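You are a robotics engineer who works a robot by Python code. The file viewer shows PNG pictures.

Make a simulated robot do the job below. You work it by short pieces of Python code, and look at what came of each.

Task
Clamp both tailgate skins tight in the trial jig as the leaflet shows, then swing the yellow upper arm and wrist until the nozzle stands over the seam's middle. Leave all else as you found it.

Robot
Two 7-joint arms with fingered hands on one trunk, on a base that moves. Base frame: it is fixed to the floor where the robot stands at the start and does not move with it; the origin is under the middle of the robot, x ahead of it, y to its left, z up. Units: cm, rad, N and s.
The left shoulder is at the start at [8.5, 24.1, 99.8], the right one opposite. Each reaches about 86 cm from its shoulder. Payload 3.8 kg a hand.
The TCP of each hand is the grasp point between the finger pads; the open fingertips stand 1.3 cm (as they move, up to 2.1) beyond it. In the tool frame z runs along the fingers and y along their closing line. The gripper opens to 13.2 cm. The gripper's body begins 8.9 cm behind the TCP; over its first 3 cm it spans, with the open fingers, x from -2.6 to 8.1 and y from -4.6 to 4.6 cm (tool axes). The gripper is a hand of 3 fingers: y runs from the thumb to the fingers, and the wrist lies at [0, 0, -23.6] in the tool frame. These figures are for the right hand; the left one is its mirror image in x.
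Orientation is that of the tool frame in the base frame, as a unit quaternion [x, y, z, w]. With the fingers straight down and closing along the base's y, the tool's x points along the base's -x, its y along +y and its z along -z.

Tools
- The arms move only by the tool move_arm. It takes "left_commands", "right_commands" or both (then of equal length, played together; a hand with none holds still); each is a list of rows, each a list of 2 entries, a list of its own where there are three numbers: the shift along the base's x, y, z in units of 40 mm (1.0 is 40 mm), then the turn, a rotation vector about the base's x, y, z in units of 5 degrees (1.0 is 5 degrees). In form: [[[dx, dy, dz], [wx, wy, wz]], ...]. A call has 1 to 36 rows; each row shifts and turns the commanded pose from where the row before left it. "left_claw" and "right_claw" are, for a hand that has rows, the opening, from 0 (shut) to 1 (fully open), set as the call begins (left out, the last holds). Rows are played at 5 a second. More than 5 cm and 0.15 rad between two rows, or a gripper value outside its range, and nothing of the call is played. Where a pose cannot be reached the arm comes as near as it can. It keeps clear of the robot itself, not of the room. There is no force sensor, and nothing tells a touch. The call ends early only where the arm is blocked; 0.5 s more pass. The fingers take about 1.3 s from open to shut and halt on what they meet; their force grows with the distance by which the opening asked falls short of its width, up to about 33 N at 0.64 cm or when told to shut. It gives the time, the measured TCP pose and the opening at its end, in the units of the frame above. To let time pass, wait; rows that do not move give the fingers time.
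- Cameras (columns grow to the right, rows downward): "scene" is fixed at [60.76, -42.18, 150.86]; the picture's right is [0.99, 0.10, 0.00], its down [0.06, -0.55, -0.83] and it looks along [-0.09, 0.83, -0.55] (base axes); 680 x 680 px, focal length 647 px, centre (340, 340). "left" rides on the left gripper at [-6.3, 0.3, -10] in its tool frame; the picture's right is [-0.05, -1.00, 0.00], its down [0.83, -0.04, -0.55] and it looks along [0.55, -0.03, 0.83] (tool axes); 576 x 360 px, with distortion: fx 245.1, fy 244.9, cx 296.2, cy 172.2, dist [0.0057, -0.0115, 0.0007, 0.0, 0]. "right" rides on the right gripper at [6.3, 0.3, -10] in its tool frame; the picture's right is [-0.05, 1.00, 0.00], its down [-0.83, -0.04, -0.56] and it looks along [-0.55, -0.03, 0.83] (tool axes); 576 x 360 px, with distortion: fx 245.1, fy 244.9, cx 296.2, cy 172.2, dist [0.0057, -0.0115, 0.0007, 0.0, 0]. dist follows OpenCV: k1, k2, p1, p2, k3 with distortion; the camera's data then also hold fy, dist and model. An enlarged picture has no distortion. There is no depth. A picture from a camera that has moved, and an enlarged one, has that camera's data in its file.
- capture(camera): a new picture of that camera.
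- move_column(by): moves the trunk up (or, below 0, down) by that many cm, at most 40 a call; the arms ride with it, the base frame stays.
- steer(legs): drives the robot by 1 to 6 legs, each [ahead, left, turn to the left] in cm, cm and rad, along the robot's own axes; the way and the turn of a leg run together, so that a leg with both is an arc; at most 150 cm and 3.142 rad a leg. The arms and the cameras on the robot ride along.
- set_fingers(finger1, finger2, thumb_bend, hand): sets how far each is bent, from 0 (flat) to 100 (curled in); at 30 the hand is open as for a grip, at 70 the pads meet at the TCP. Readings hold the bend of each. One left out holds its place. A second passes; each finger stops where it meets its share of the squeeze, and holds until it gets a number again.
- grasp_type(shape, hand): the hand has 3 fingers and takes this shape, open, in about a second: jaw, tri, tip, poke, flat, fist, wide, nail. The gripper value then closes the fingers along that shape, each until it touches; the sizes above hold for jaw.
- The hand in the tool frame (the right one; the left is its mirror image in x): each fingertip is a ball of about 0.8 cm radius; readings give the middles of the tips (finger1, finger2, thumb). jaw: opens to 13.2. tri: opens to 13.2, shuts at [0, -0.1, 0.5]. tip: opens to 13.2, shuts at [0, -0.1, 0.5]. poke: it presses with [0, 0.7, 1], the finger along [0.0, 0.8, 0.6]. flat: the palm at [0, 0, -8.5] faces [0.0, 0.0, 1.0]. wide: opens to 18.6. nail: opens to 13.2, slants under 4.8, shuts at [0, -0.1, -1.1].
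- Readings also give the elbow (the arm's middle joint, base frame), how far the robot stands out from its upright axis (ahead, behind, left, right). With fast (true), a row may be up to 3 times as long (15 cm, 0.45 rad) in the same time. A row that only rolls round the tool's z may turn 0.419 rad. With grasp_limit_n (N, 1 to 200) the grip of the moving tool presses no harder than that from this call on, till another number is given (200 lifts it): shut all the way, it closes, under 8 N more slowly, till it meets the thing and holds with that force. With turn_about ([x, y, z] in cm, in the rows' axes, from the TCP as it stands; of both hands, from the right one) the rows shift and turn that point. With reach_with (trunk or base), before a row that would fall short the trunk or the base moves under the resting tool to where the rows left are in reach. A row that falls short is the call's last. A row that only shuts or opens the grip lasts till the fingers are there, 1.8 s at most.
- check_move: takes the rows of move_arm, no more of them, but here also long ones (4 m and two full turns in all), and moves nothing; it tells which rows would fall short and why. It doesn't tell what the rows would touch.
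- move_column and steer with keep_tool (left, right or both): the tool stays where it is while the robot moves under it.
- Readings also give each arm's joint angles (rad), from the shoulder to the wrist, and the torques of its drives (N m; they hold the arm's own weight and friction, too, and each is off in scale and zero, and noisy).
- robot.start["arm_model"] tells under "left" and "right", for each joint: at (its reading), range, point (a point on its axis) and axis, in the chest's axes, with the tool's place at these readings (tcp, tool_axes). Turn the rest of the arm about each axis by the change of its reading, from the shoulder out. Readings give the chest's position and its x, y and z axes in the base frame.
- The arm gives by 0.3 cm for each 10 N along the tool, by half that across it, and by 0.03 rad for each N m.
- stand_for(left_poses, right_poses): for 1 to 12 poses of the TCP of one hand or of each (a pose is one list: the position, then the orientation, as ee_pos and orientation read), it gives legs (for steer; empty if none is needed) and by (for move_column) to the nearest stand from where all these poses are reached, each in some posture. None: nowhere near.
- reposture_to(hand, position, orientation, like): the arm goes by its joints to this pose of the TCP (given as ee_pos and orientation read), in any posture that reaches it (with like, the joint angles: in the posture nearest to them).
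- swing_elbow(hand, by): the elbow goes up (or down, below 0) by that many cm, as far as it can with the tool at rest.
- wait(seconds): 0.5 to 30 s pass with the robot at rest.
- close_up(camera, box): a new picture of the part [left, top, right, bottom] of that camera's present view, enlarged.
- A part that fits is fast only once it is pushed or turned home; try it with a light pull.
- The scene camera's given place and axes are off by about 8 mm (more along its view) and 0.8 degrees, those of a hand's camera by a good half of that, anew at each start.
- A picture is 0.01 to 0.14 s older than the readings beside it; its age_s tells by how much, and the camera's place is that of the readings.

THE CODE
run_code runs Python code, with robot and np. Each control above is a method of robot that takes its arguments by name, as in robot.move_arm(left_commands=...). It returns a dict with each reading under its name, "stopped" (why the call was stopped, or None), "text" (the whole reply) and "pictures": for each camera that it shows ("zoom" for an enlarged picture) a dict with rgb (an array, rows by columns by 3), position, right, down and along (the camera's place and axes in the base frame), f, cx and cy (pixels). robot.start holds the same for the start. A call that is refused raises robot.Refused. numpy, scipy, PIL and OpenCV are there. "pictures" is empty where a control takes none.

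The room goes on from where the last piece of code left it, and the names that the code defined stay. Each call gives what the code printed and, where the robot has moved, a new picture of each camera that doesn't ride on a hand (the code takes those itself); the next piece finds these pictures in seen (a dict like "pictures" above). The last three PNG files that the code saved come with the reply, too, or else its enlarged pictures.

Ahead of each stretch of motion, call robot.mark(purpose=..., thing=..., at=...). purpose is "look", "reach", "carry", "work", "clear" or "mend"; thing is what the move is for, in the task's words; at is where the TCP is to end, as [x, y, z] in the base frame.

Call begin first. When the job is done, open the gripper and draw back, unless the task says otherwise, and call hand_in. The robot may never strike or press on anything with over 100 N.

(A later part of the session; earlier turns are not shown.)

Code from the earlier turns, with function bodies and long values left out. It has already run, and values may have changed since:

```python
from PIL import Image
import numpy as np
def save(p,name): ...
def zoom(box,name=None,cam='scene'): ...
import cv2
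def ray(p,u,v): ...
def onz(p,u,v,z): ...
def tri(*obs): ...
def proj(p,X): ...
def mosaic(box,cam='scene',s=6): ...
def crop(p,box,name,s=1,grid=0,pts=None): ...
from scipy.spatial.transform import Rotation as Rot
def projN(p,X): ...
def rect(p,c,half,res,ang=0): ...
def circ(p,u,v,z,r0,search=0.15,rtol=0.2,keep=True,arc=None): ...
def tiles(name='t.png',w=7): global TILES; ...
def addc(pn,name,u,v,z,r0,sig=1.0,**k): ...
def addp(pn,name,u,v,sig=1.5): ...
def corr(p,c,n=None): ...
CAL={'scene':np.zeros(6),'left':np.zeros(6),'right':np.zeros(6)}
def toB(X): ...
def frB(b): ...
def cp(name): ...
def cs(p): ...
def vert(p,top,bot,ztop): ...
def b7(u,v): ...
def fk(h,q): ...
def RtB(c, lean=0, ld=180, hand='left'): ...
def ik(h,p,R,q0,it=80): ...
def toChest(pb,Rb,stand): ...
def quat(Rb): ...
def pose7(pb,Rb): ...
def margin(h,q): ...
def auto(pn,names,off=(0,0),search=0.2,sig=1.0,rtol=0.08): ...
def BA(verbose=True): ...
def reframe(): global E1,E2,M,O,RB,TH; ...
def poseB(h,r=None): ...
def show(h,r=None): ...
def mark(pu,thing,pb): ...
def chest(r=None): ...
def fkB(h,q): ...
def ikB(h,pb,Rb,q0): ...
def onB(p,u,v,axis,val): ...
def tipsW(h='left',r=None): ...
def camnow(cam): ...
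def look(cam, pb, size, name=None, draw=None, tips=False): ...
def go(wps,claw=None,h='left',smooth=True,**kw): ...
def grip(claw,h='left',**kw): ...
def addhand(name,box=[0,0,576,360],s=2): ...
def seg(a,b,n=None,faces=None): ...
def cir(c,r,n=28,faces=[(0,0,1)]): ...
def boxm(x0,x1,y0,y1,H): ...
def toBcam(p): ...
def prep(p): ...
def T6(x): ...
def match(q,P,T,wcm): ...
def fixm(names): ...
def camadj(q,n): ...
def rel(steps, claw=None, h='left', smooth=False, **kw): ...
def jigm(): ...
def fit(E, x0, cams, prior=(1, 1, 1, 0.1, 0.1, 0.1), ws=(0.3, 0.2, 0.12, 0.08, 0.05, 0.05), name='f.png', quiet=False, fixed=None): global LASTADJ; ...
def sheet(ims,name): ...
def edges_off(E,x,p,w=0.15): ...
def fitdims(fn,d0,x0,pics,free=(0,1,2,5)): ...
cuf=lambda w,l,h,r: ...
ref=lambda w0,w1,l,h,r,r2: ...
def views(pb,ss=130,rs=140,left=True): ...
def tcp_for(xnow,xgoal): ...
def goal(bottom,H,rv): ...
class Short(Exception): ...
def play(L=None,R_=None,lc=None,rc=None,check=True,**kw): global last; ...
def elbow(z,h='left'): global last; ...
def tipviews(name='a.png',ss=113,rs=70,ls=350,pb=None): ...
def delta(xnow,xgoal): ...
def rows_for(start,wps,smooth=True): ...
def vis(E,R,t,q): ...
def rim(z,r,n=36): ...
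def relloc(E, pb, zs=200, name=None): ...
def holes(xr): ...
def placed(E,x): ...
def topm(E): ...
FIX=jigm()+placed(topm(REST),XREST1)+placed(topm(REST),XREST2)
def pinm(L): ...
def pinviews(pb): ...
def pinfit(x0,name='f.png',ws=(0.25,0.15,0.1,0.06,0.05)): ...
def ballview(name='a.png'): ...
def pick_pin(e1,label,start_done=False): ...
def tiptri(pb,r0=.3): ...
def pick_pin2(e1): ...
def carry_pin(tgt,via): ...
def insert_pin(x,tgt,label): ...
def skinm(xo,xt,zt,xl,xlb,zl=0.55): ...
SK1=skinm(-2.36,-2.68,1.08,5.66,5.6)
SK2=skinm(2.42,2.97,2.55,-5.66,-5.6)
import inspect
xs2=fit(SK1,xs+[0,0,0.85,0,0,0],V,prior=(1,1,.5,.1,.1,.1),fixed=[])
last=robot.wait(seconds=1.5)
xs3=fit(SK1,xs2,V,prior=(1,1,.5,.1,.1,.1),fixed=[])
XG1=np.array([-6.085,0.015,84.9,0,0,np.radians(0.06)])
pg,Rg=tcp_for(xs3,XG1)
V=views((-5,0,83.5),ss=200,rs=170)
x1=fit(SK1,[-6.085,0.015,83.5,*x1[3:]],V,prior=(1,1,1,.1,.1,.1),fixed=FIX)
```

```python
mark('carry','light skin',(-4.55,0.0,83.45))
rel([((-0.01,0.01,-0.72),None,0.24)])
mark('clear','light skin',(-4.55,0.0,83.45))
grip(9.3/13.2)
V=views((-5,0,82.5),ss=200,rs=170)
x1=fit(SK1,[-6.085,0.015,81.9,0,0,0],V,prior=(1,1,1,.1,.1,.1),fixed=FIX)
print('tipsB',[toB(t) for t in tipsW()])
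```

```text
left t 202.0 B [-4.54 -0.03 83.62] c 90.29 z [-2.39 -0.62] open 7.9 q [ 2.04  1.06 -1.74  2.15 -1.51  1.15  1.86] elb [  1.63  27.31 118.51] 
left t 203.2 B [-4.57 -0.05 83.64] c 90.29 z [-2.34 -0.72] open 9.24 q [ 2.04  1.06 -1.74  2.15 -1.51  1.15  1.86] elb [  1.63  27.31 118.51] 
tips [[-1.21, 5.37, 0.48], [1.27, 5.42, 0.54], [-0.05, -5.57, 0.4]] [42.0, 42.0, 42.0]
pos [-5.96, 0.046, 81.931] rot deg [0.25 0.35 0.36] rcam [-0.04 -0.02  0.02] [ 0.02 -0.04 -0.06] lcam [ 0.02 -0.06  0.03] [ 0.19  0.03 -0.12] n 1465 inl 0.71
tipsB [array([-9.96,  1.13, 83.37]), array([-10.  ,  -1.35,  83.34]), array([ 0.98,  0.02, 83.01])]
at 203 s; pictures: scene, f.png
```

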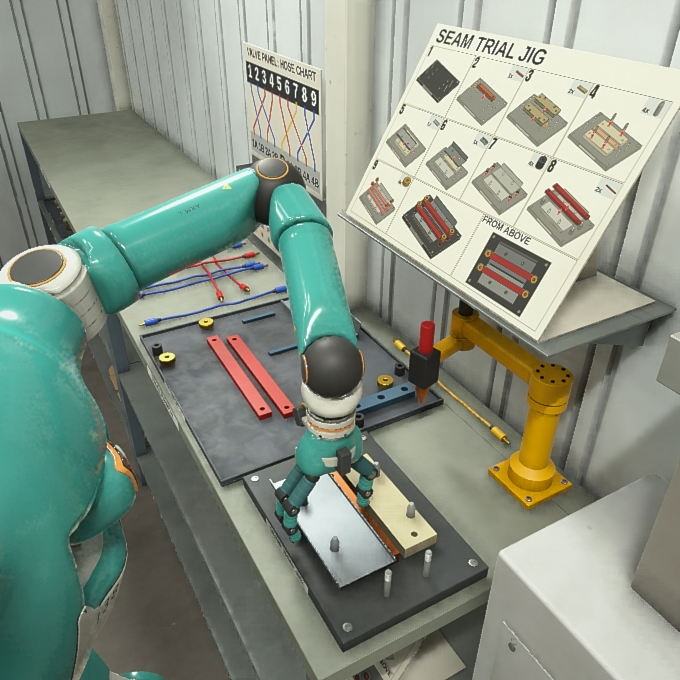

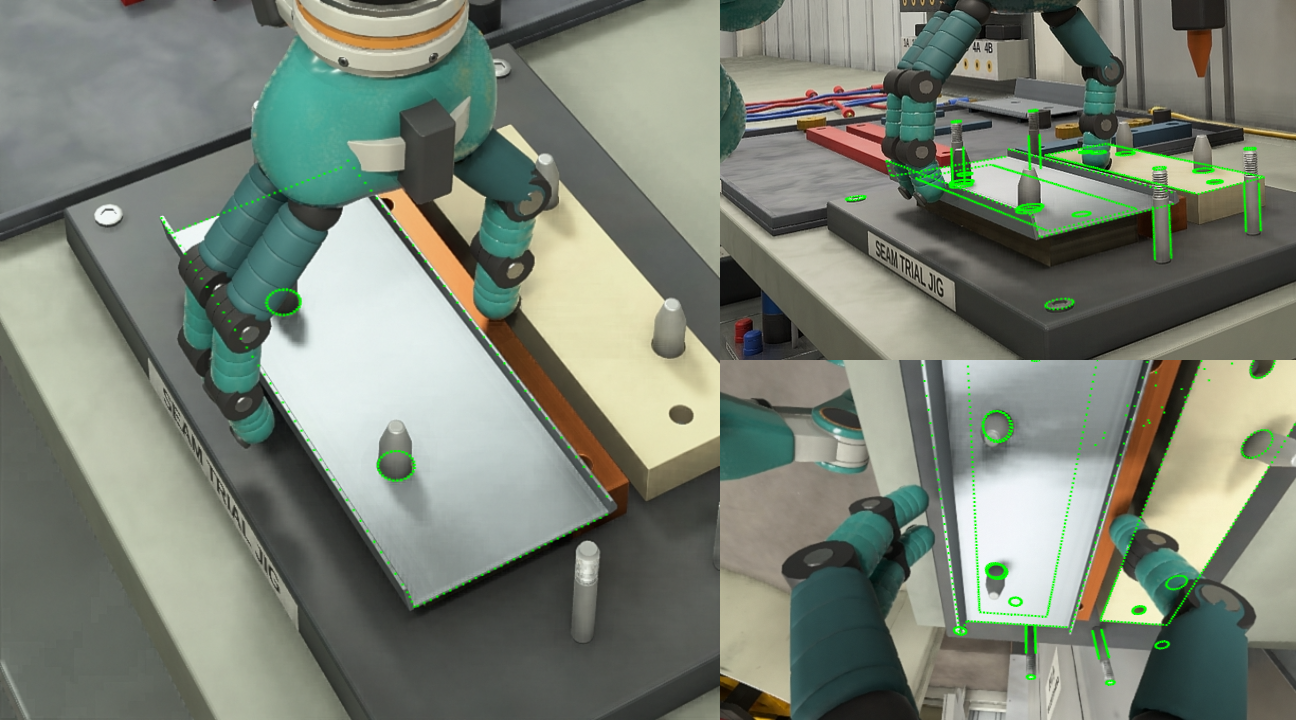

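```python
XS1=x1.copy()
for j in robot.start['arm_model']['left']['joints'] if 'joints' in robot.start['arm_model']['left'] else [robot.start['arm_model']['left']]: print(j)
print(toB([18.74,-2.24,0]))
print(robot.stand_for(left_poses=[[*frB((21.5,52.4,80.2)),*quat(RtB(270,0,0))]])['text'])
print(robot.stand_for(left_poses=[[*frB((21.5,52.4,80.2)),*quat(RtB(270,4,180))]])['text'])
print(robot.stand_for(left_poses=[[*frB((21.5,52.4,80.2)),*quat(RtB(90,0,0))]])['text'])
```

```text
{'at': [0.73827, 2.52654, 0.28693, 1.43134, -0.63338, 2.00992, -1.2158], 'range': [[-1.15192, 2.96706], [-0.40143, 2.56563], [-2.56563, 2.56563], [0.03491, 2.51327], [-2.86234, 2.86234], [-2.00713, 2.00713], [-3.00197, 3.00197]], 'point': [[2.0, 17.39, 0.0], [3.37, 24.13, 0.51], [-0.6, 30.17, 6.94], [-8.21, 43.05, 24.09], [-4.92, 42.05, 33.45], [5.12, 35.7, 49.84], [8.03, 35.7, 45.17]], 'axis': [[0.0, -0.9553, -0.2955], [0.7396, -0.1989, 0.643], [0.4104, -0.6239, -0.6651], [0.721, 0.6685, -0.1823], [-0.4959, 0.314, -0.8096], [0.2946, 0.9379, 0.1834], [-0.5286, 0.0001, 0.8489]], 'slides': [False, False, False, False, False, False, False], 'tcp': [17.61, 35.7, 29.77], 'tool_axes': [[-0.8489, -0.0007, -0.5286], [-0.0006, 1.0, -0.0004], [0.5286, -0.0001, -0.8489]]}
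[-45.51   3.54   0.  ]
legs: [[7.5, 7.5, 0.0]]
by: 0.0
legs: [[7.5, 7.5, 0.0]]
by: 0.0
legs: [[7.5, 7.5, 0.0]]
by: 0.0
at 203 s; pictures: scene
```

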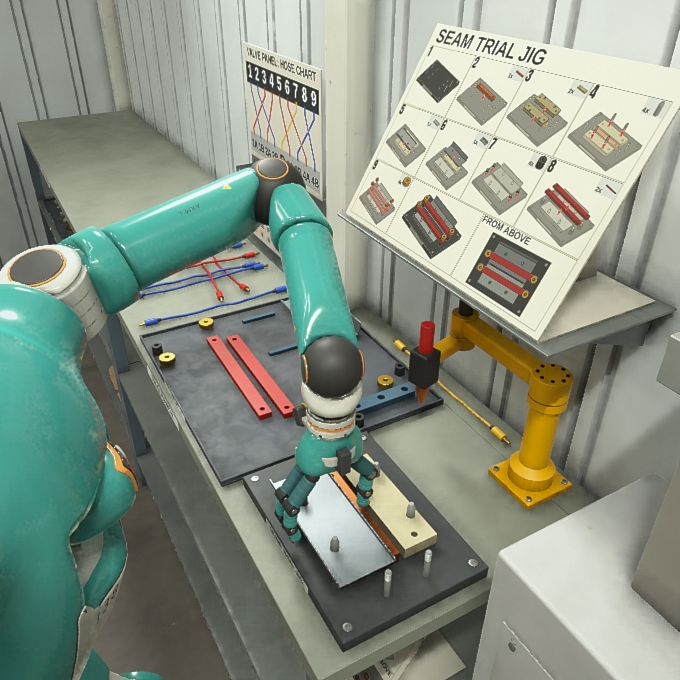

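```python
rng=np.random.default_rng(0)
lo,hi=np.array(robot.start['arm_model']['left']['range']).T
for c in (90,270):
  for lean,ld in ((3,180),(6,180),(9,180),(9,210),(12,200)):
    out=[]
    for k in range(25):
        q0=lo+(hi-lo)*rng.random(7)
        r=ikB('left',np.array([21.5,52.4,80.5]),RtB(c,lean,ld),q0)
        q=r[0] if isinstance(r,tuple) else r
        p,R,pts=fkB('left',q)
        e=np.linalg.norm(p-[21.5,52.4,80.5])+30*np.linalg.norm(Rot.from_matrix(R@RtB(c,lean,ld).T).as_rotvec())
        out.append((e,q,pts[3]))
    out.sort(key=lambda o:o[0])
    print(c,lean,ld,sum(o[0]<0.2 for o in out))
    for o in [o for o in out if o[0]<0.2][:5] or out[:1]: print('   ',round(o[0],2),o[1],o[2])
```

```text
90 3 180 11
    0.01 [ 1.94  1.04  2.57  0.88  0.95  1.1  -0.91] [  1.01  32.3  115.08]
    0.01 [ 0.9   0.97  0.74  0.88 -2.86  1.86 -0.39] [-6.22 40.44 96.98]
    0.02 [ 0.72  1.34 -0.03  0.87 -1.92  1.57 -0.08] [ -9.2   47.16 103.56]
    0.02 [ 1.76  0.88  2.18  0.88  1.47  1.33 -1.  ] [  1.84  29.64 110.08]
    0.02 [ 1.11  0.83  1.12  0.89  2.86  1.86 -0.65] [-3.32 35.36 97.09]
90 6 180 20
    0.01 [ 0.99  0.85  1.    0.98 -0.03 -1.88  2.59] [-5.2  37.17 95.29]
    0.01 [ 0.98  0.85  0.99  0.98 -0.02 -1.88  2.6 ] [-5.25 37.26 95.28]
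    0.02 [ 1.66  1.67 -1.98  0.98 -0.88  0.99 -0.15] [ -7.64  46.2  116.09]
    0.02 [ 0.71  1.54 -0.45  0.96 -1.51  1.31 -0.01] [-10.36  49.05 108.53]
    0.02 [ 1.09  0.79  1.16  0.98  2.86  1.86 -0.68] [-3.67 34.68 95.88]
90 9 180 18
    0.01 [ 1.35  0.7   1.56  1.07 -0.79 -1.7   2.18] [-0.49 29.23 99.06]
    0.01 [ 2.03  1.05  2.57  1.05 -2.11 -0.96  2.09] [  0.87  31.75 117.32]
    0.01 [ 1.08  0.75  1.2   1.06  2.86  1.85 -0.71] [-3.97 33.96 94.85]
    0.01 [ 0.58  1.56 -0.34  1.04 -1.51  1.25  0.02] [-11.64  50.03 108.63]
    0.02 [ 1.16  0.73  1.31  1.07  2.7   1.82 -0.79] [-2.82 32.27 95.8 ]
90 9 210 18
    0.01 [ 1.86  0.82  2.22  1.09 -1.68 -1.14  2.02] [  2.36  26.59 112.  ]
    0.01 [ 0.6   1.19  0.31  1.08 -2.24  1.65 -0.04] [-11.05  47.1   99.15]
    0.01 [ 0.84  1.66 -0.8   1.09 -1.4   1.14  0.09] [-10.48  49.18 111.93]
    0.01 [ 1.43  1.72 -1.62  1.11 -1.16  0.98  0.03] [ -9.07  47.61 115.57]
    0.01 [ 1.38  0.66  1.56  1.11 -0.87 -1.65  2.18] [-0.24 27.58 99.  ]
90 12 200 15
    0.01 [ 0.91  1.74 -0.99  1.17 -1.3   0.99  0.1 ] [-11.14  49.49 114.04]
    0.01 [ 1.05  0.69  1.17  1.18  2.86  1.83 -0.7 ] [-4.73 32.94 93.06]
    0.01 [ 0.9   0.77  0.98  1.17  0.01 -1.85  2.62] [-7.02 36.75 92.3 ]
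    0.01 [ 1.06  0.69  1.19  1.18  2.84  1.82 -0.71] [-4.52 32.6  93.2 ]
    0.02 [ 0.87  0.79  0.94  1.17  0.07 -1.85  2.66] [-7.48 37.54 92.31]
270 3 180 10
    0.01 [ 0.82  1.06  0.54  0.88  0.55 -1.81 -0.28] [-7.41 42.78 98.03]
    0.01 [ 1.88  0.98  2.43  0.88 -2.   -1.17 -0.96] [  1.47  31.12 113.57]
    0.01 [1.11 0.83 1.12 0.89 2.86 1.86 2.49] [-3.31 35.35 97.09]
    0.03 [ 1.94  1.04  2.57  0.88 -2.19 -1.1  -0.91] [  1.01  32.29 115.13]
    0.03 [ 1.01  0.89  0.94  0.89 -0.01 -1.88 -0.53] [-4.75 37.75 96.61]
270 6 180 11
    0.01 [ 0.67  1.5  -0.34  0.96  1.56 -1.35 -0.01] [-10.51  49.06 107.48]
    0.03 [ 1.59  1.67 -1.89  0.98 -0.92  1.    3.  ] [ -7.84  46.47 115.73]
    0.03 [ 0.69  1.15  0.39  0.96 -2.31  1.71  2.99] [-9.67 45.67 98.8 ]
    0.03 [ 1.99  1.58 -2.57  0.97  2.59 -0.89 -0.29] [ -5.9   43.82 118.2 ]
    0.03 [ 1.9   1.62 -2.38  0.97  2.46 -0.92 -0.23] [ -6.55  44.74 117.55]
270 9 180 16
    0.01 [ 1.99  1.    2.49  1.05 -1.99 -1.01 -1.09] [  1.32  30.71 116.23]
    0.01 [1.16 0.73 1.31 1.07 2.71 1.82 2.35] [-2.89 32.36 95.73]
    0.01 [ 0.61  1.15  0.42  1.04  0.88 -1.67 -0.12] [-11.02  46.62  98.25]
    0.01 [ 0.96  0.81  1.03  1.06 -0.02 -1.87 -0.56] [-5.8  36.82 94.06]
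    0.03 [1.08 0.75 1.21 1.07 2.85 1.85 2.43] [-3.93 33.86 94.86]
270 9 210 17
    0.0 [1.8  0.77 2.13 1.1  1.58 1.22 2.02] [  2.38  25.99 110.07]
    0.01 [1.05 0.73 1.12 1.1  2.86 1.85 2.48] [-4.4  33.72 94.  ]
    0.01 [ 0.81  0.9   0.75  1.09 -2.86  1.84  2.8 ] [-8.12 40.48 94.05]
    0.01 [1.06 0.73 1.13 1.1  2.86 1.84 2.48] [-4.36 33.64 94.03]
    0.01 [ 0.72  1.    0.6   1.08  0.51 -1.79 -0.22] [-9.42 43.18 95.33]
270 12 200 16
    0.01 [ 0.45  1.39  0.06  1.15  1.26 -1.39  0.09] [-13.03  50.33 104.04]
    0.01 [ 1.03  1.75 -1.16  1.18  1.88 -0.96  0.09] [-10.87  49.2  114.69]
    0.01 [1.26 0.63 1.45 1.18 2.49 1.72 2.22] [-1.7  28.48 96.14]
    0.01 [ 0.92  0.76  1.01  1.17 -0.03 -1.85 -0.54] [-6.72 36.2  92.32]
    0.01 [ 0.97  0.73  1.08  1.18 -0.13 -1.85 -0.61] [-5.9  34.82 92.5 ]
at 203 s; pictures: none, as the robot has not moved
```

```python
V=views((21.5,52.4,80),ss=130,rs=60,left=False)
xd=fit(SK2,[23.0,52.43,79.45,0,0,0],V,prior=(1,1,.1,.02,.02,.1),fixed=[])
look('scene',(26,45,80),80,'a.png',draw=[(e1,e2,79.4) for e1 in (27.2,27.7,28.2) for e2 in (36,38,40,42)])
Rg=RtB(90,0,0)
wps=[((-4.55,0,87.3),None,1.5),((0,22,87.8),Rg,3.0),((5,40,87),Rg,3.0),((20.5,52,85),Rg,2.5),((21.5,52.43,84),Rg,1),((21.5,52.43,81.6),Rg,0.8),((20.6,52.43,80.2),Rg,0.8)]
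rows=rows_for(poseB('left'),wps); print(len(rows))
print(robot.check_move(left_commands=rows[:36])['text'])
rows=rows_for(poseB('left'),[(w[0],w[1],10) for w in wps],False); print(robot.check_move(left_commands=rows)['text'])
```

```text
pos [22.966, 52.471, 79.459] rot deg [ 0.06 -0.35  0.22] rcam [0.01 0.01 0.02] [ 0.01 -0.05 -0.01] lcam [0. 0. 0.] [0. 0. 0.] n 287 inl 0.91
36
every row is in reach
left fingertips at the last pose, as now bent (base frame): [[40.4, 73.4, 79.7], [41.7, 71.4, 79.7], [50.1, 78.7, 79.8]]
every row is in reach
left fingertips at the last pose, as now bent (base frame): [[40.4, 73.5, 79.7], [41.8, 71.5, 79.7], [50.1, 78.7, 79.8]]
at 203 s; pictures: scene, f.png, a.png
```

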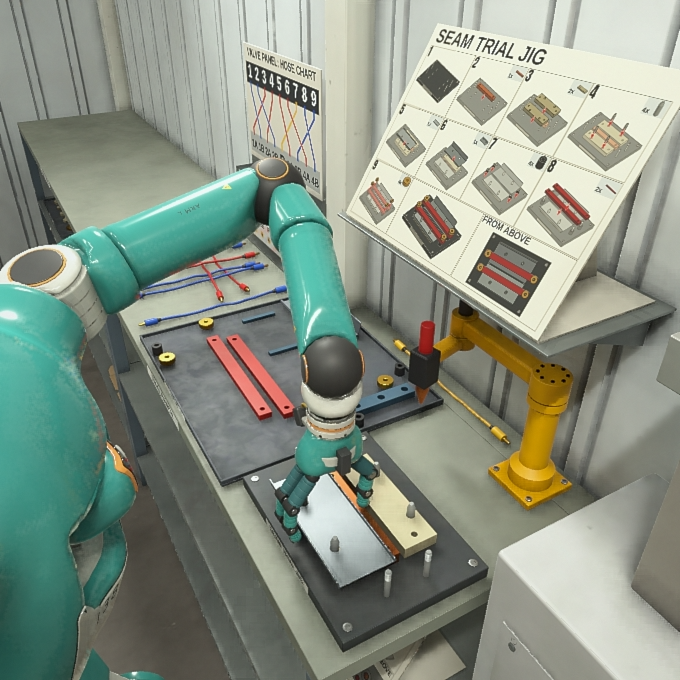

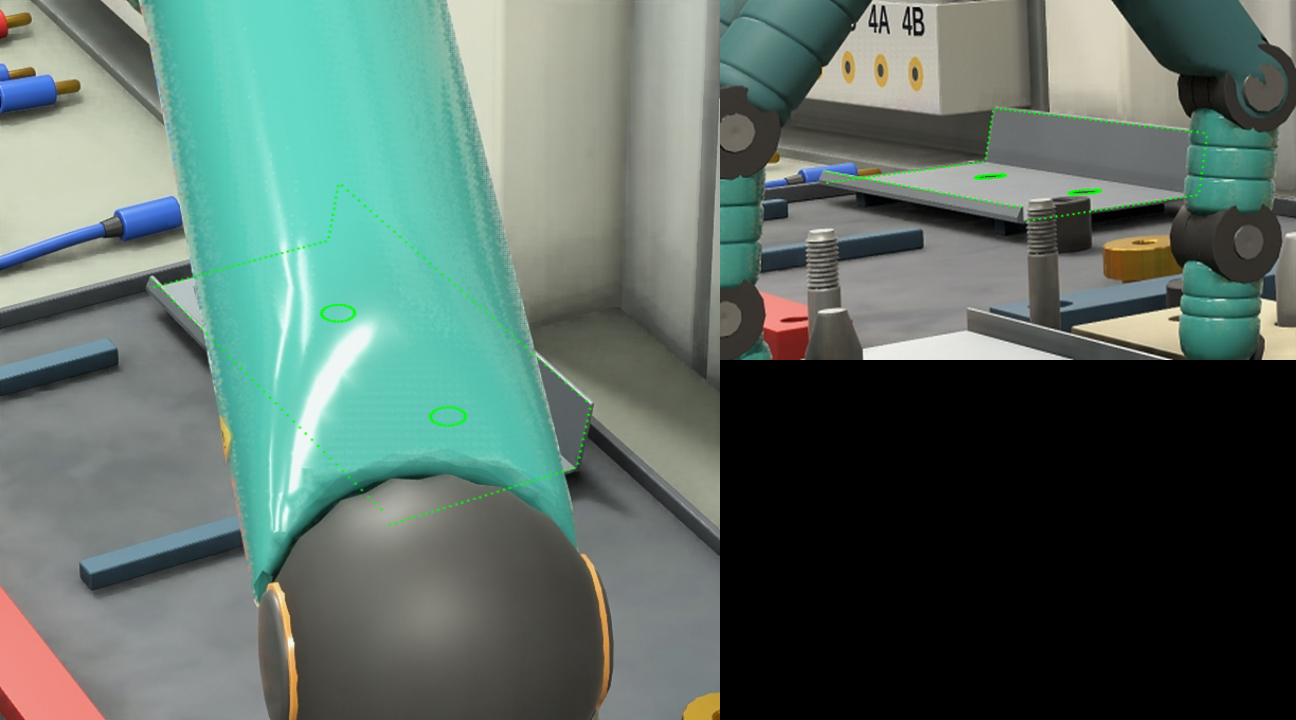

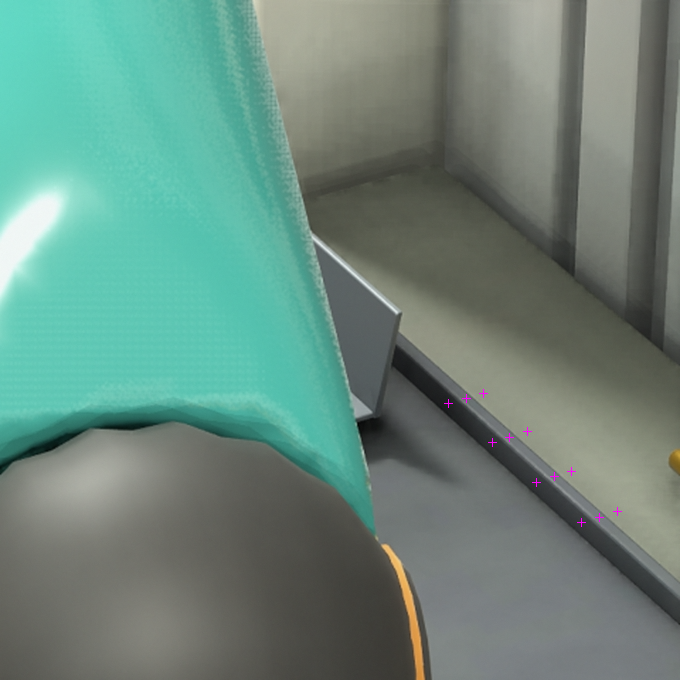

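```python
p=look('scene',(26,45,80),80)
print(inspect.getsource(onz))
for uv in ((305,195),(445,167),(680,365)): print(toB(onz(p,*uv,78.0)))
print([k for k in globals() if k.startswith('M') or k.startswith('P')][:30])
s=corr(robot.start['pictures']['scene'],CAL['scene'],None)
im=cv2.resize(s['rgb'][200:380,260:440],None,fx=5,fy=5,interpolation=cv2.INTER_CUBIC)
for e1 in (28,30,32,34):
    for e2 in (50,55,60,65):
        q=projN(s,frB((e1,e2,78))); cv2.drawMarker(im,(int((q[0]-260)*5),int((q[1]-200)*5)),(255,0,255),cv2.MARKER_CROSS,9)
Image.fromarray(im).save('a.png')
```

```text
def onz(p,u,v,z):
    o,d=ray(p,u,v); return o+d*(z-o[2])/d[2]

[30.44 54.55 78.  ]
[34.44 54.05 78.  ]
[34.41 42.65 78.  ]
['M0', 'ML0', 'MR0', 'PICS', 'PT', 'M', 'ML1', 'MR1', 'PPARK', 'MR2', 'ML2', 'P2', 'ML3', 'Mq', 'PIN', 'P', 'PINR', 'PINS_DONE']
at 203 s; pictures: a.png
```

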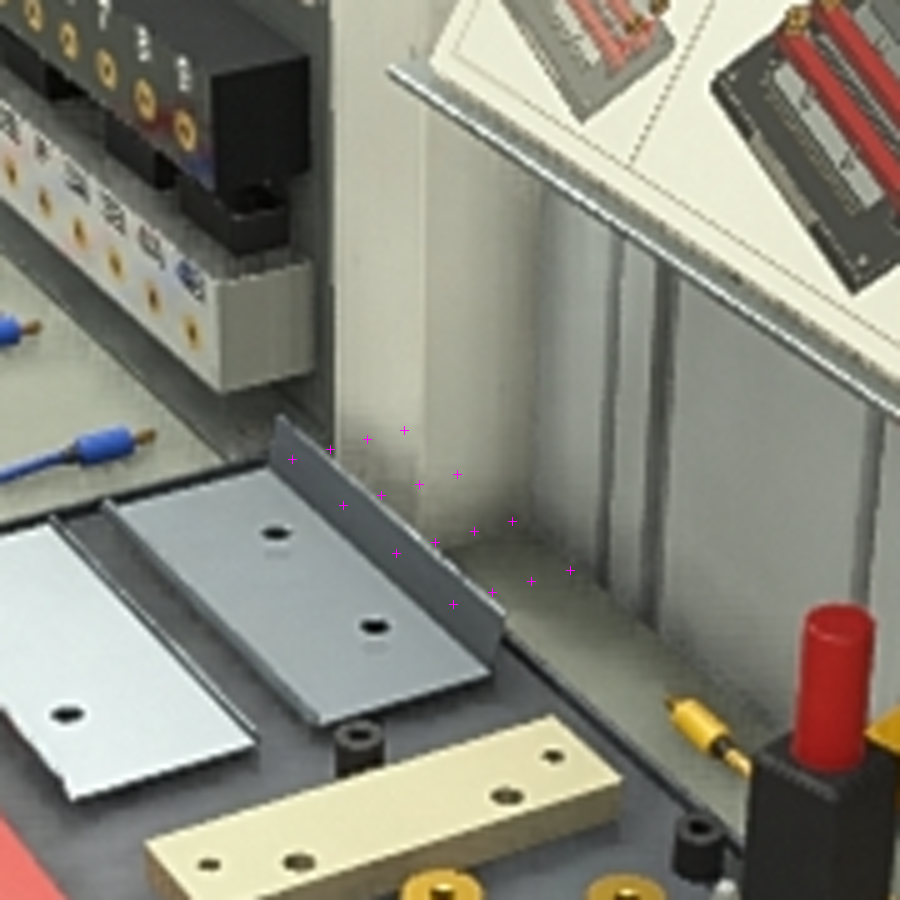

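```python
mark('reach','dark skin',(21.4,52.35,81.9))
Rg=RtB(90.2,0,0)
go([((-4.55,0,87.3),None,1.5),((0,22,87.8),Rg,3.4),((5,40,87),Rg,3.4),((19.5,51.5,85.2),Rg,2.8),((21.35,52.35,84.2),Rg,1.0),((21.35,52.35,82.4),Rg,0.7)],claw=9.9/13.2)
tipviews('a.png',ss=130,rs=60,ls=330,pb=np.array([21.5,52.4,81]))
```

```text
left t 209.9 B [21.25 52.51 82.43] c 90.28 z [-0.06  0.36] open 9.68 q [ 1.72  1.6  -2.03  0.83 -0.85  1.18 -0.2 ] elb [ -6.03  44.42 115.54] 
tipsB [array([15.56, 53.73, 81.84]), array([15.51, 51.29, 81.88]), array([27.05, 52.54, 81.98])]
at 210 s; pictures: scene, tt.png, a.png
```

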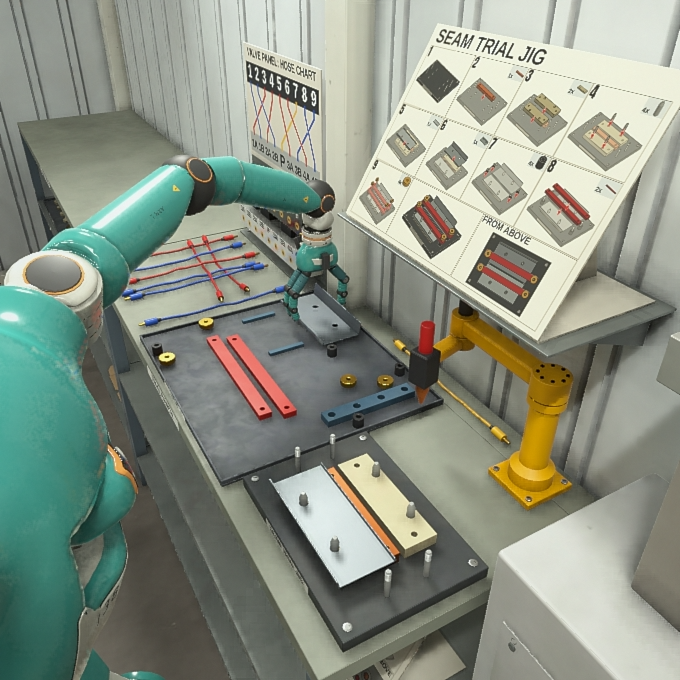

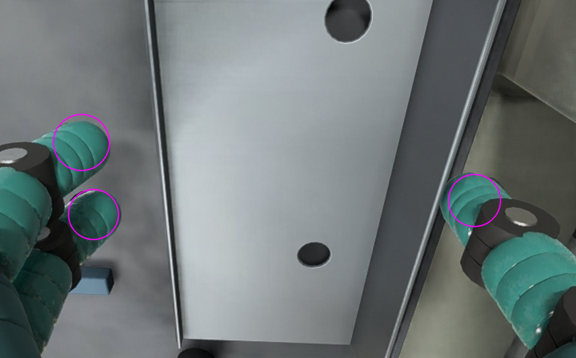

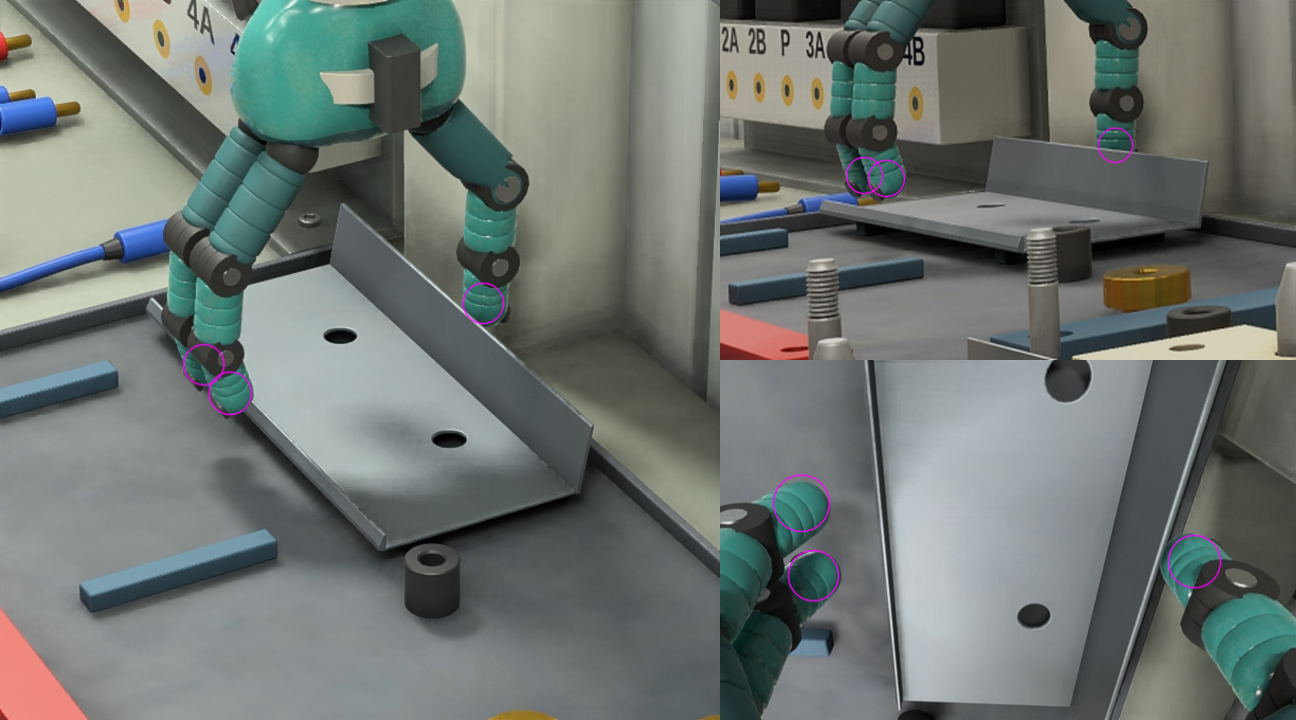

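```python
mark('reach','dark skin',(20.55,52.42,80.15))
rel([((-0.1,-0.05,-1.0),None,0.5),((-0.6,-0.03,-0.8),None,0.3),((0,0,-0.45),None,0.23)],claw=9.15/13.2)
print('tipsB',[toB(t) for t in tipsW()])
V=views((21,52.4,80),ss=130,rs=60)
xd2=fit(SK2,xd+[-0.7,0,0,0,0,0],V,prior=(1,1,.3,.05,.05,.1),fixed=[],ws=(0.4,0.3,0.2,0.12,0.08,0.05))
look('right',(16,52.4,79.5),28,'b.png',tips=True); look('scene',(16,52.4,79.5),50,'a.png',tips=True)
```

```text
left t 211.9 B [20.56 52.41 80.17] c 90.28 z [-0.06  0.36] open 9.16 q [ 1.67  1.6  -2.03  0.88 -0.84  1.12 -0.18] elb [ -5.96  44.54 115.15] 
tipsB [array([15.17, 53.63, 79.7 ]), array([15.18, 51.1 , 79.61]), array([26.04, 52.36, 79.77])]
pos [22.094, 52.555, 79.331] rot deg [ 0.1  -0.29 -0.99] rcam [0.   0.02 0.01] [-0.01 -0.01 -0.06] lcam [-0.04 -0.02  0.01] [0.13 0.02 0.1 ] n 583 inl 0.85
at 212 s; pictures: scene, f.png, b.png, a.png
```

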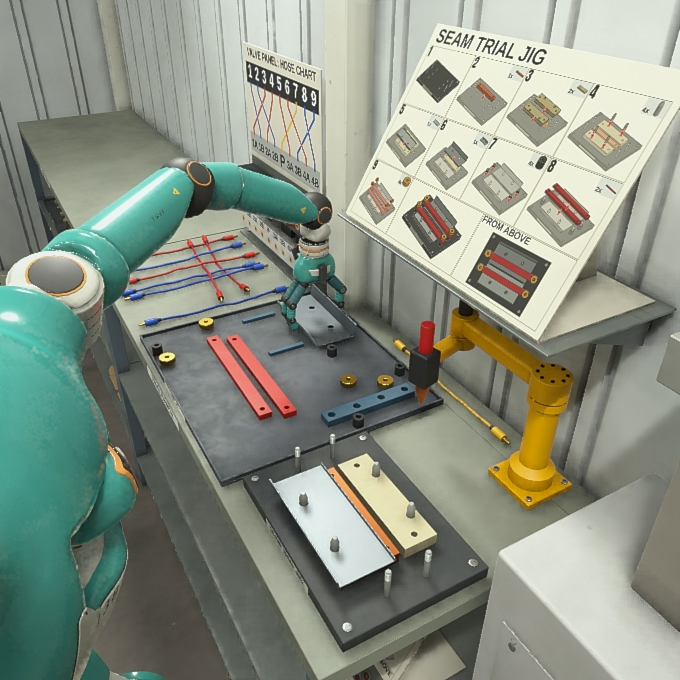

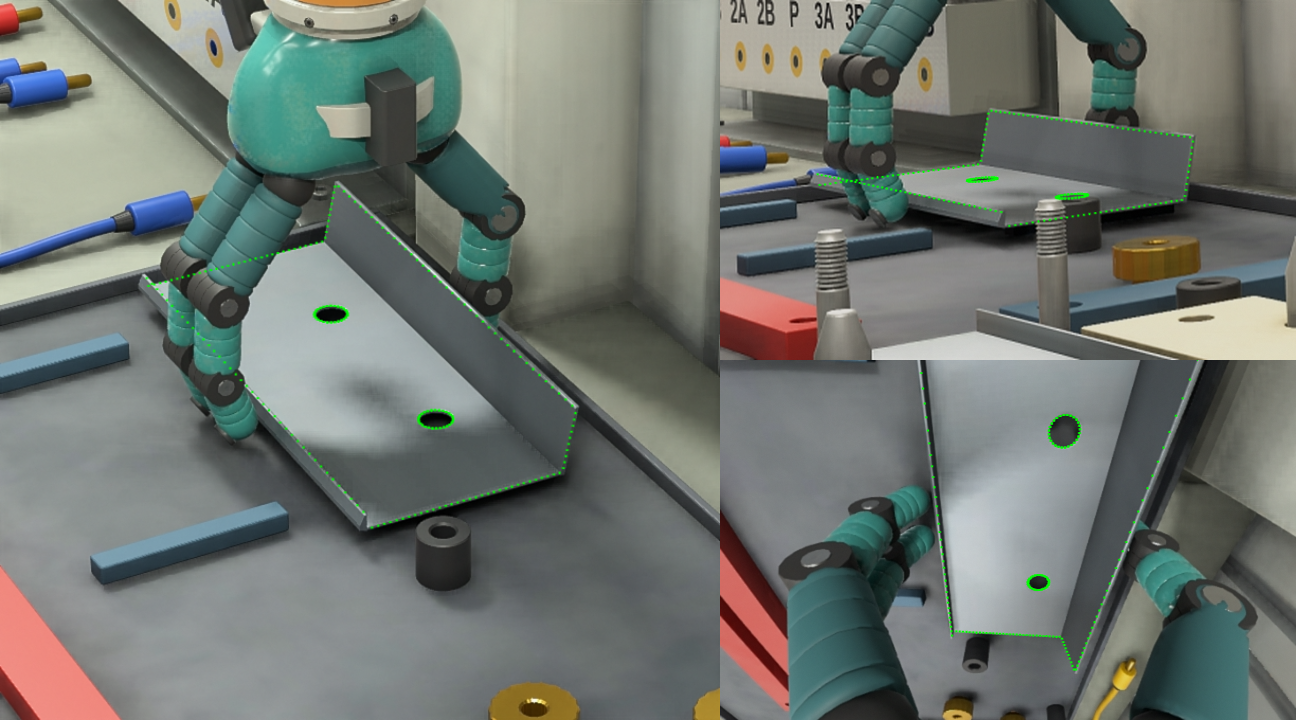

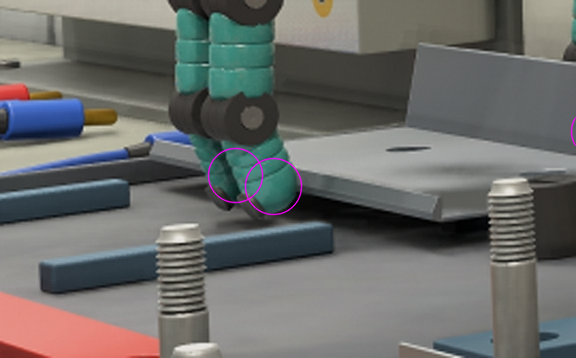

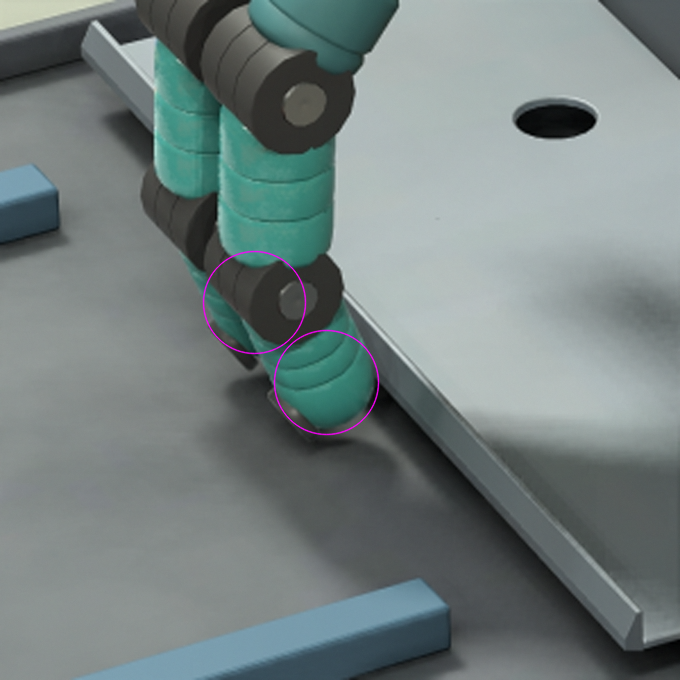

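```python
rel([((0,0.08,-0.2),None,0.2)])
grip(0,grasp_limit_n=15)
last=robot.wait(seconds=0.8); show('left')
print('tipsB',[toB(t) for t in tipsW()],last['left_fingertips'])
V=views((21,52.4,80),ss=130,rs=60)
xd3=fit(SK2,xd2+[0.1,0,0,0,0,0.01],V,prior=(1,1,.3,.05,.05,.1),fixed=[],ws=(0.4,0.3,0.2,0.12,0.08,0.05))
look('right',(16,52.4,79.5),28,'b.png',tips=True); look('left',(25.5,52.4,81),150,'a.png',tips=True)
```

```text
left t 212.4 B [20.49 52.4  79.98] c 90.28 z [-0.06  0.36] open 9.16 q [ 1.66  1.6  -2.02  0.87 -0.83  1.12 -0.19] elb [ -5.83  44.63 114.74] 
left t 213.5 B [20.46 52.45 79.89] c 90.28 z [-0.42  0.3 ] open 8.3 q [ 1.66  1.59 -2.02  0.87 -0.83  1.12 -0.19] elb [ -5.94  44.88 114.82] 
tips [[-1.21, 4.94, 0.51], [1.22, 4.88, 0.45], [0.04, -4.99, 0.45]] [45.0, 45.0, 45.0]
left t 214.3 B [20.46 52.45 79.89] c 90.28 z [-0.42  0.3 ] open 8.21 q [ 1.66  1.59 -2.02  0.86 -0.83  1.12 -0.19] elb [ -5.94  44.88 114.82] 
tipsB [array([15.52, 53.64, 79.42]), array([15.59, 51.21, 79.47]), array([25.45, 52.43, 79.4 ])] [[-1.21, 4.94, 0.51], [1.22, 4.88, 0.45], [0.04, -4.99, 0.45]]
pos [22.139, 52.425, 79.481] rot deg [ 0.1  -1.04 -1.01] rcam [0.01 0.01 0.02] [ 0.02 -0.01 -0.05] lcam [ 0.05 -0.03  0.01] [ 0.1  -0.03  0.08] n 565 inl 0.86
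at 214 s; pictures: scene, f.png, b.png, a.png
```

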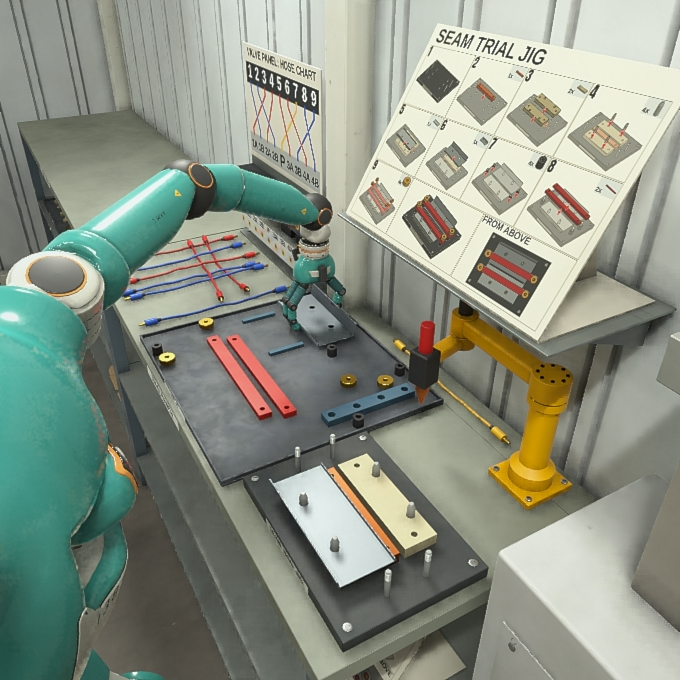

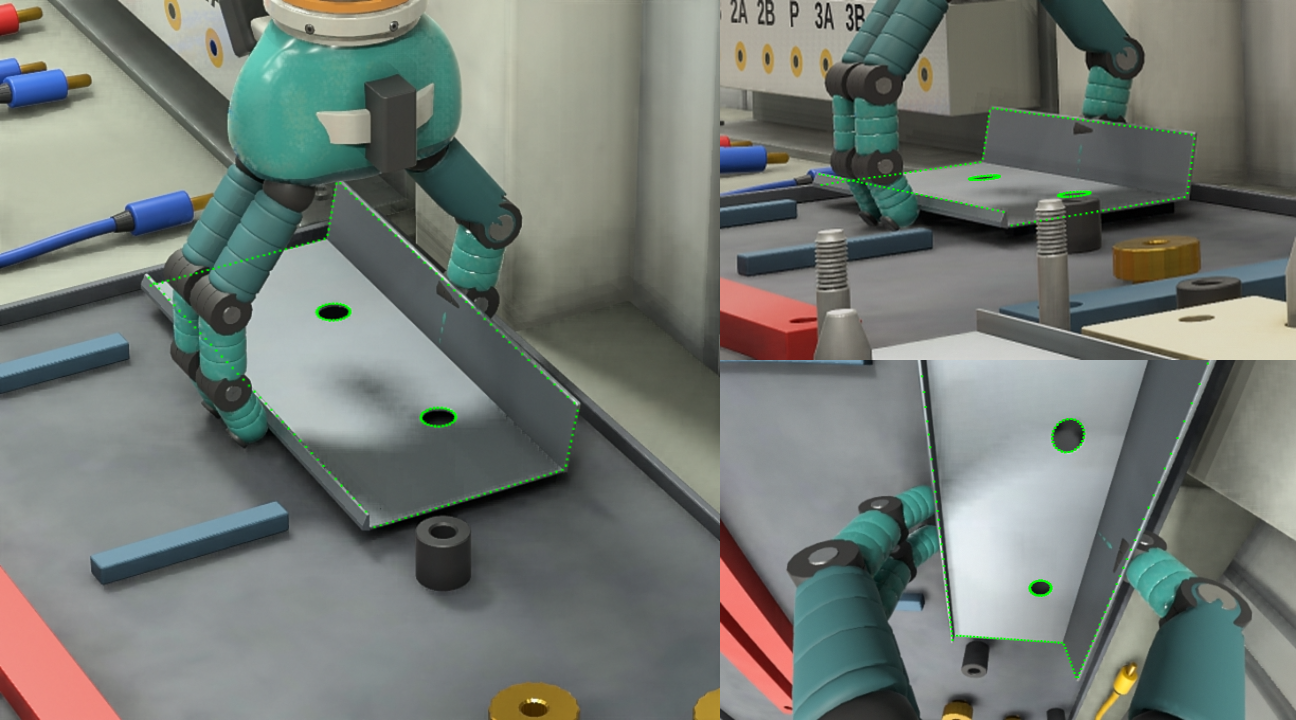

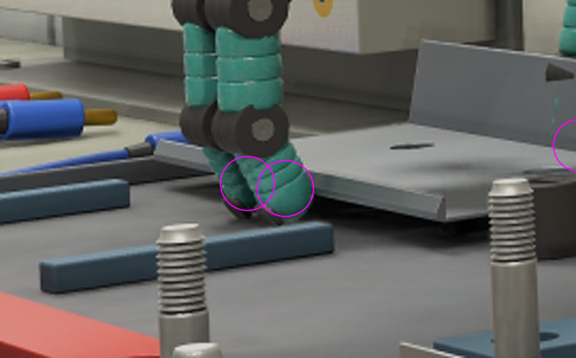

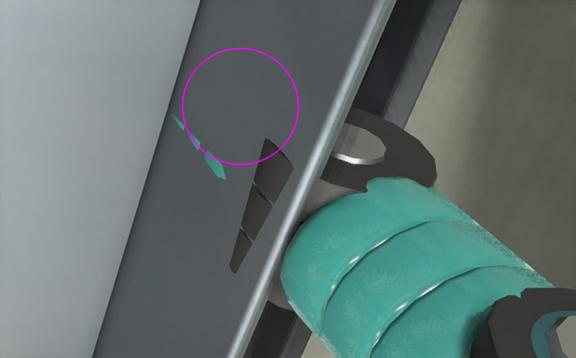

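```python
mark('carry','dark skin',(20.3,52.5,81.1))
rel([((0,0.05,0.5),None,0.17),((-0.15,0.1,0.7),None,0.35)])
print('tipsB',[toB(t) for t in tipsW()],last['left_fingertips'])
V=views((21,52.4,81),ss=130,rs=60)
xd4=fit(SK2,xd3+[-0.15,0.15,1.1,0,0,0],V,prior=(1,1,.5,.1,.1,.1),fixed=[],ws=(0.4,0.3,0.2,0.12,0.08,0.05))
```

```text
left t 215.9 B [20.58 52.5  81.09] c 90.28 z [-0.26  0.25] open 8.2 q [ 1.69  1.62 -2.02  0.88 -0.86  1.14 -0.18] elb [ -6.32  45.01 115.37] 
tipsB [array([15.64, 53.69, 80.61]), array([15.71, 51.26, 80.66]), array([25.57, 52.48, 80.62])] [[-1.21, 4.94, 0.51], [1.22, 4.88, 0.45], [0.04, -4.99, 0.45]]
pos [22.116, 52.495, 80.597] rot deg [ 0.05 -1.47 -0.85] rcam [-0.    0.04  0.  ] [ 0.01 -0.01 -0.07] lcam [ 0.01 -0.04  0.06] [ 0.09 -0.02  0.16] n 549 inl 0.83
at 216 s; pictures: scene, f.png
```

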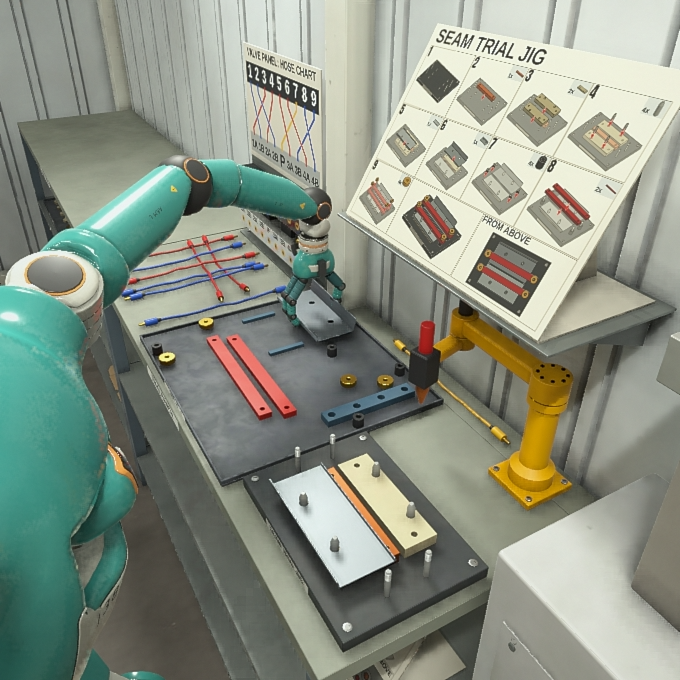

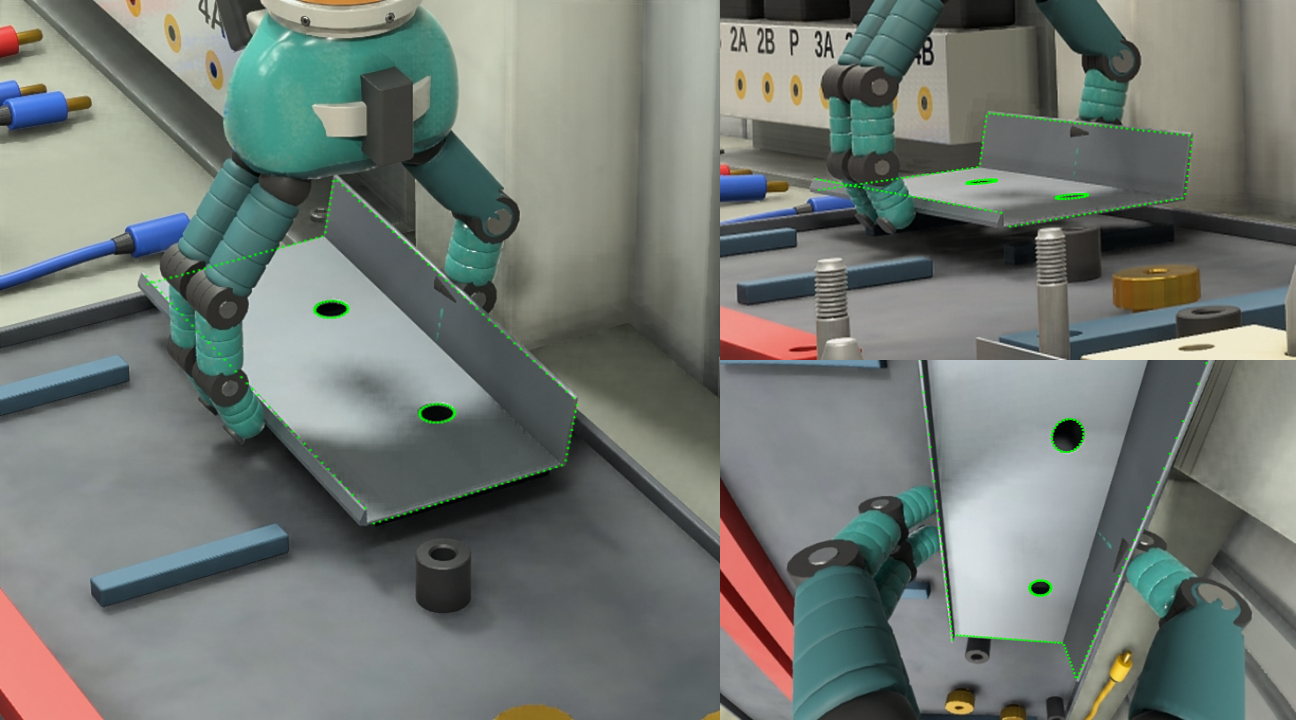

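```python
XG2=np.array([6.025,0.115,84.9,0,0,np.radians(0.06)])
pg,Rg=tcp_for(xd4,XG2); print(pg)
mark('carry','dark skin',pg)
go([((20.2,52.4,82.2),None,0.6),((17.5,51,84.8),None,1.2),((6,41,87.2),Rg,1.9),((2.5,26,87.5),Rg,2.1),((pg[0]-0.2,pg[1]+3,87.4),Rg,2.0),((pg[0],pg[1]+0.3,86.8),Rg,0.9),(pg,Rg,0.5)])
V=views((4,0,84),ss=230,rs=200)
x2=fit(SK2,XG2,V,prior=(1,1,1,.1,.1,.1),fixed=FIX)
```

```text
[ 4.51  0.09 85.43]
left t 225.3 B [ 4.3   0.34 85.43] c 91.14 z [-1.34  0.32] open 8.14 q [ 2.07  1.09 -1.74  1.88 -1.39  1.21  1.57] elb [  1.49  28.29 119.38] 
pos [5.921, 0.405, 84.967] rot deg [-0.21 -1.02 -0.09] rcam [-0.   -0.01  0.08] [-0.04 -0.04 -0.03] lcam [-0.07  0.07  0.03] [ 0.08  0.08 -0.03] n 1414 inl 0.65
at 225 s; pictures: scene, f.png
```

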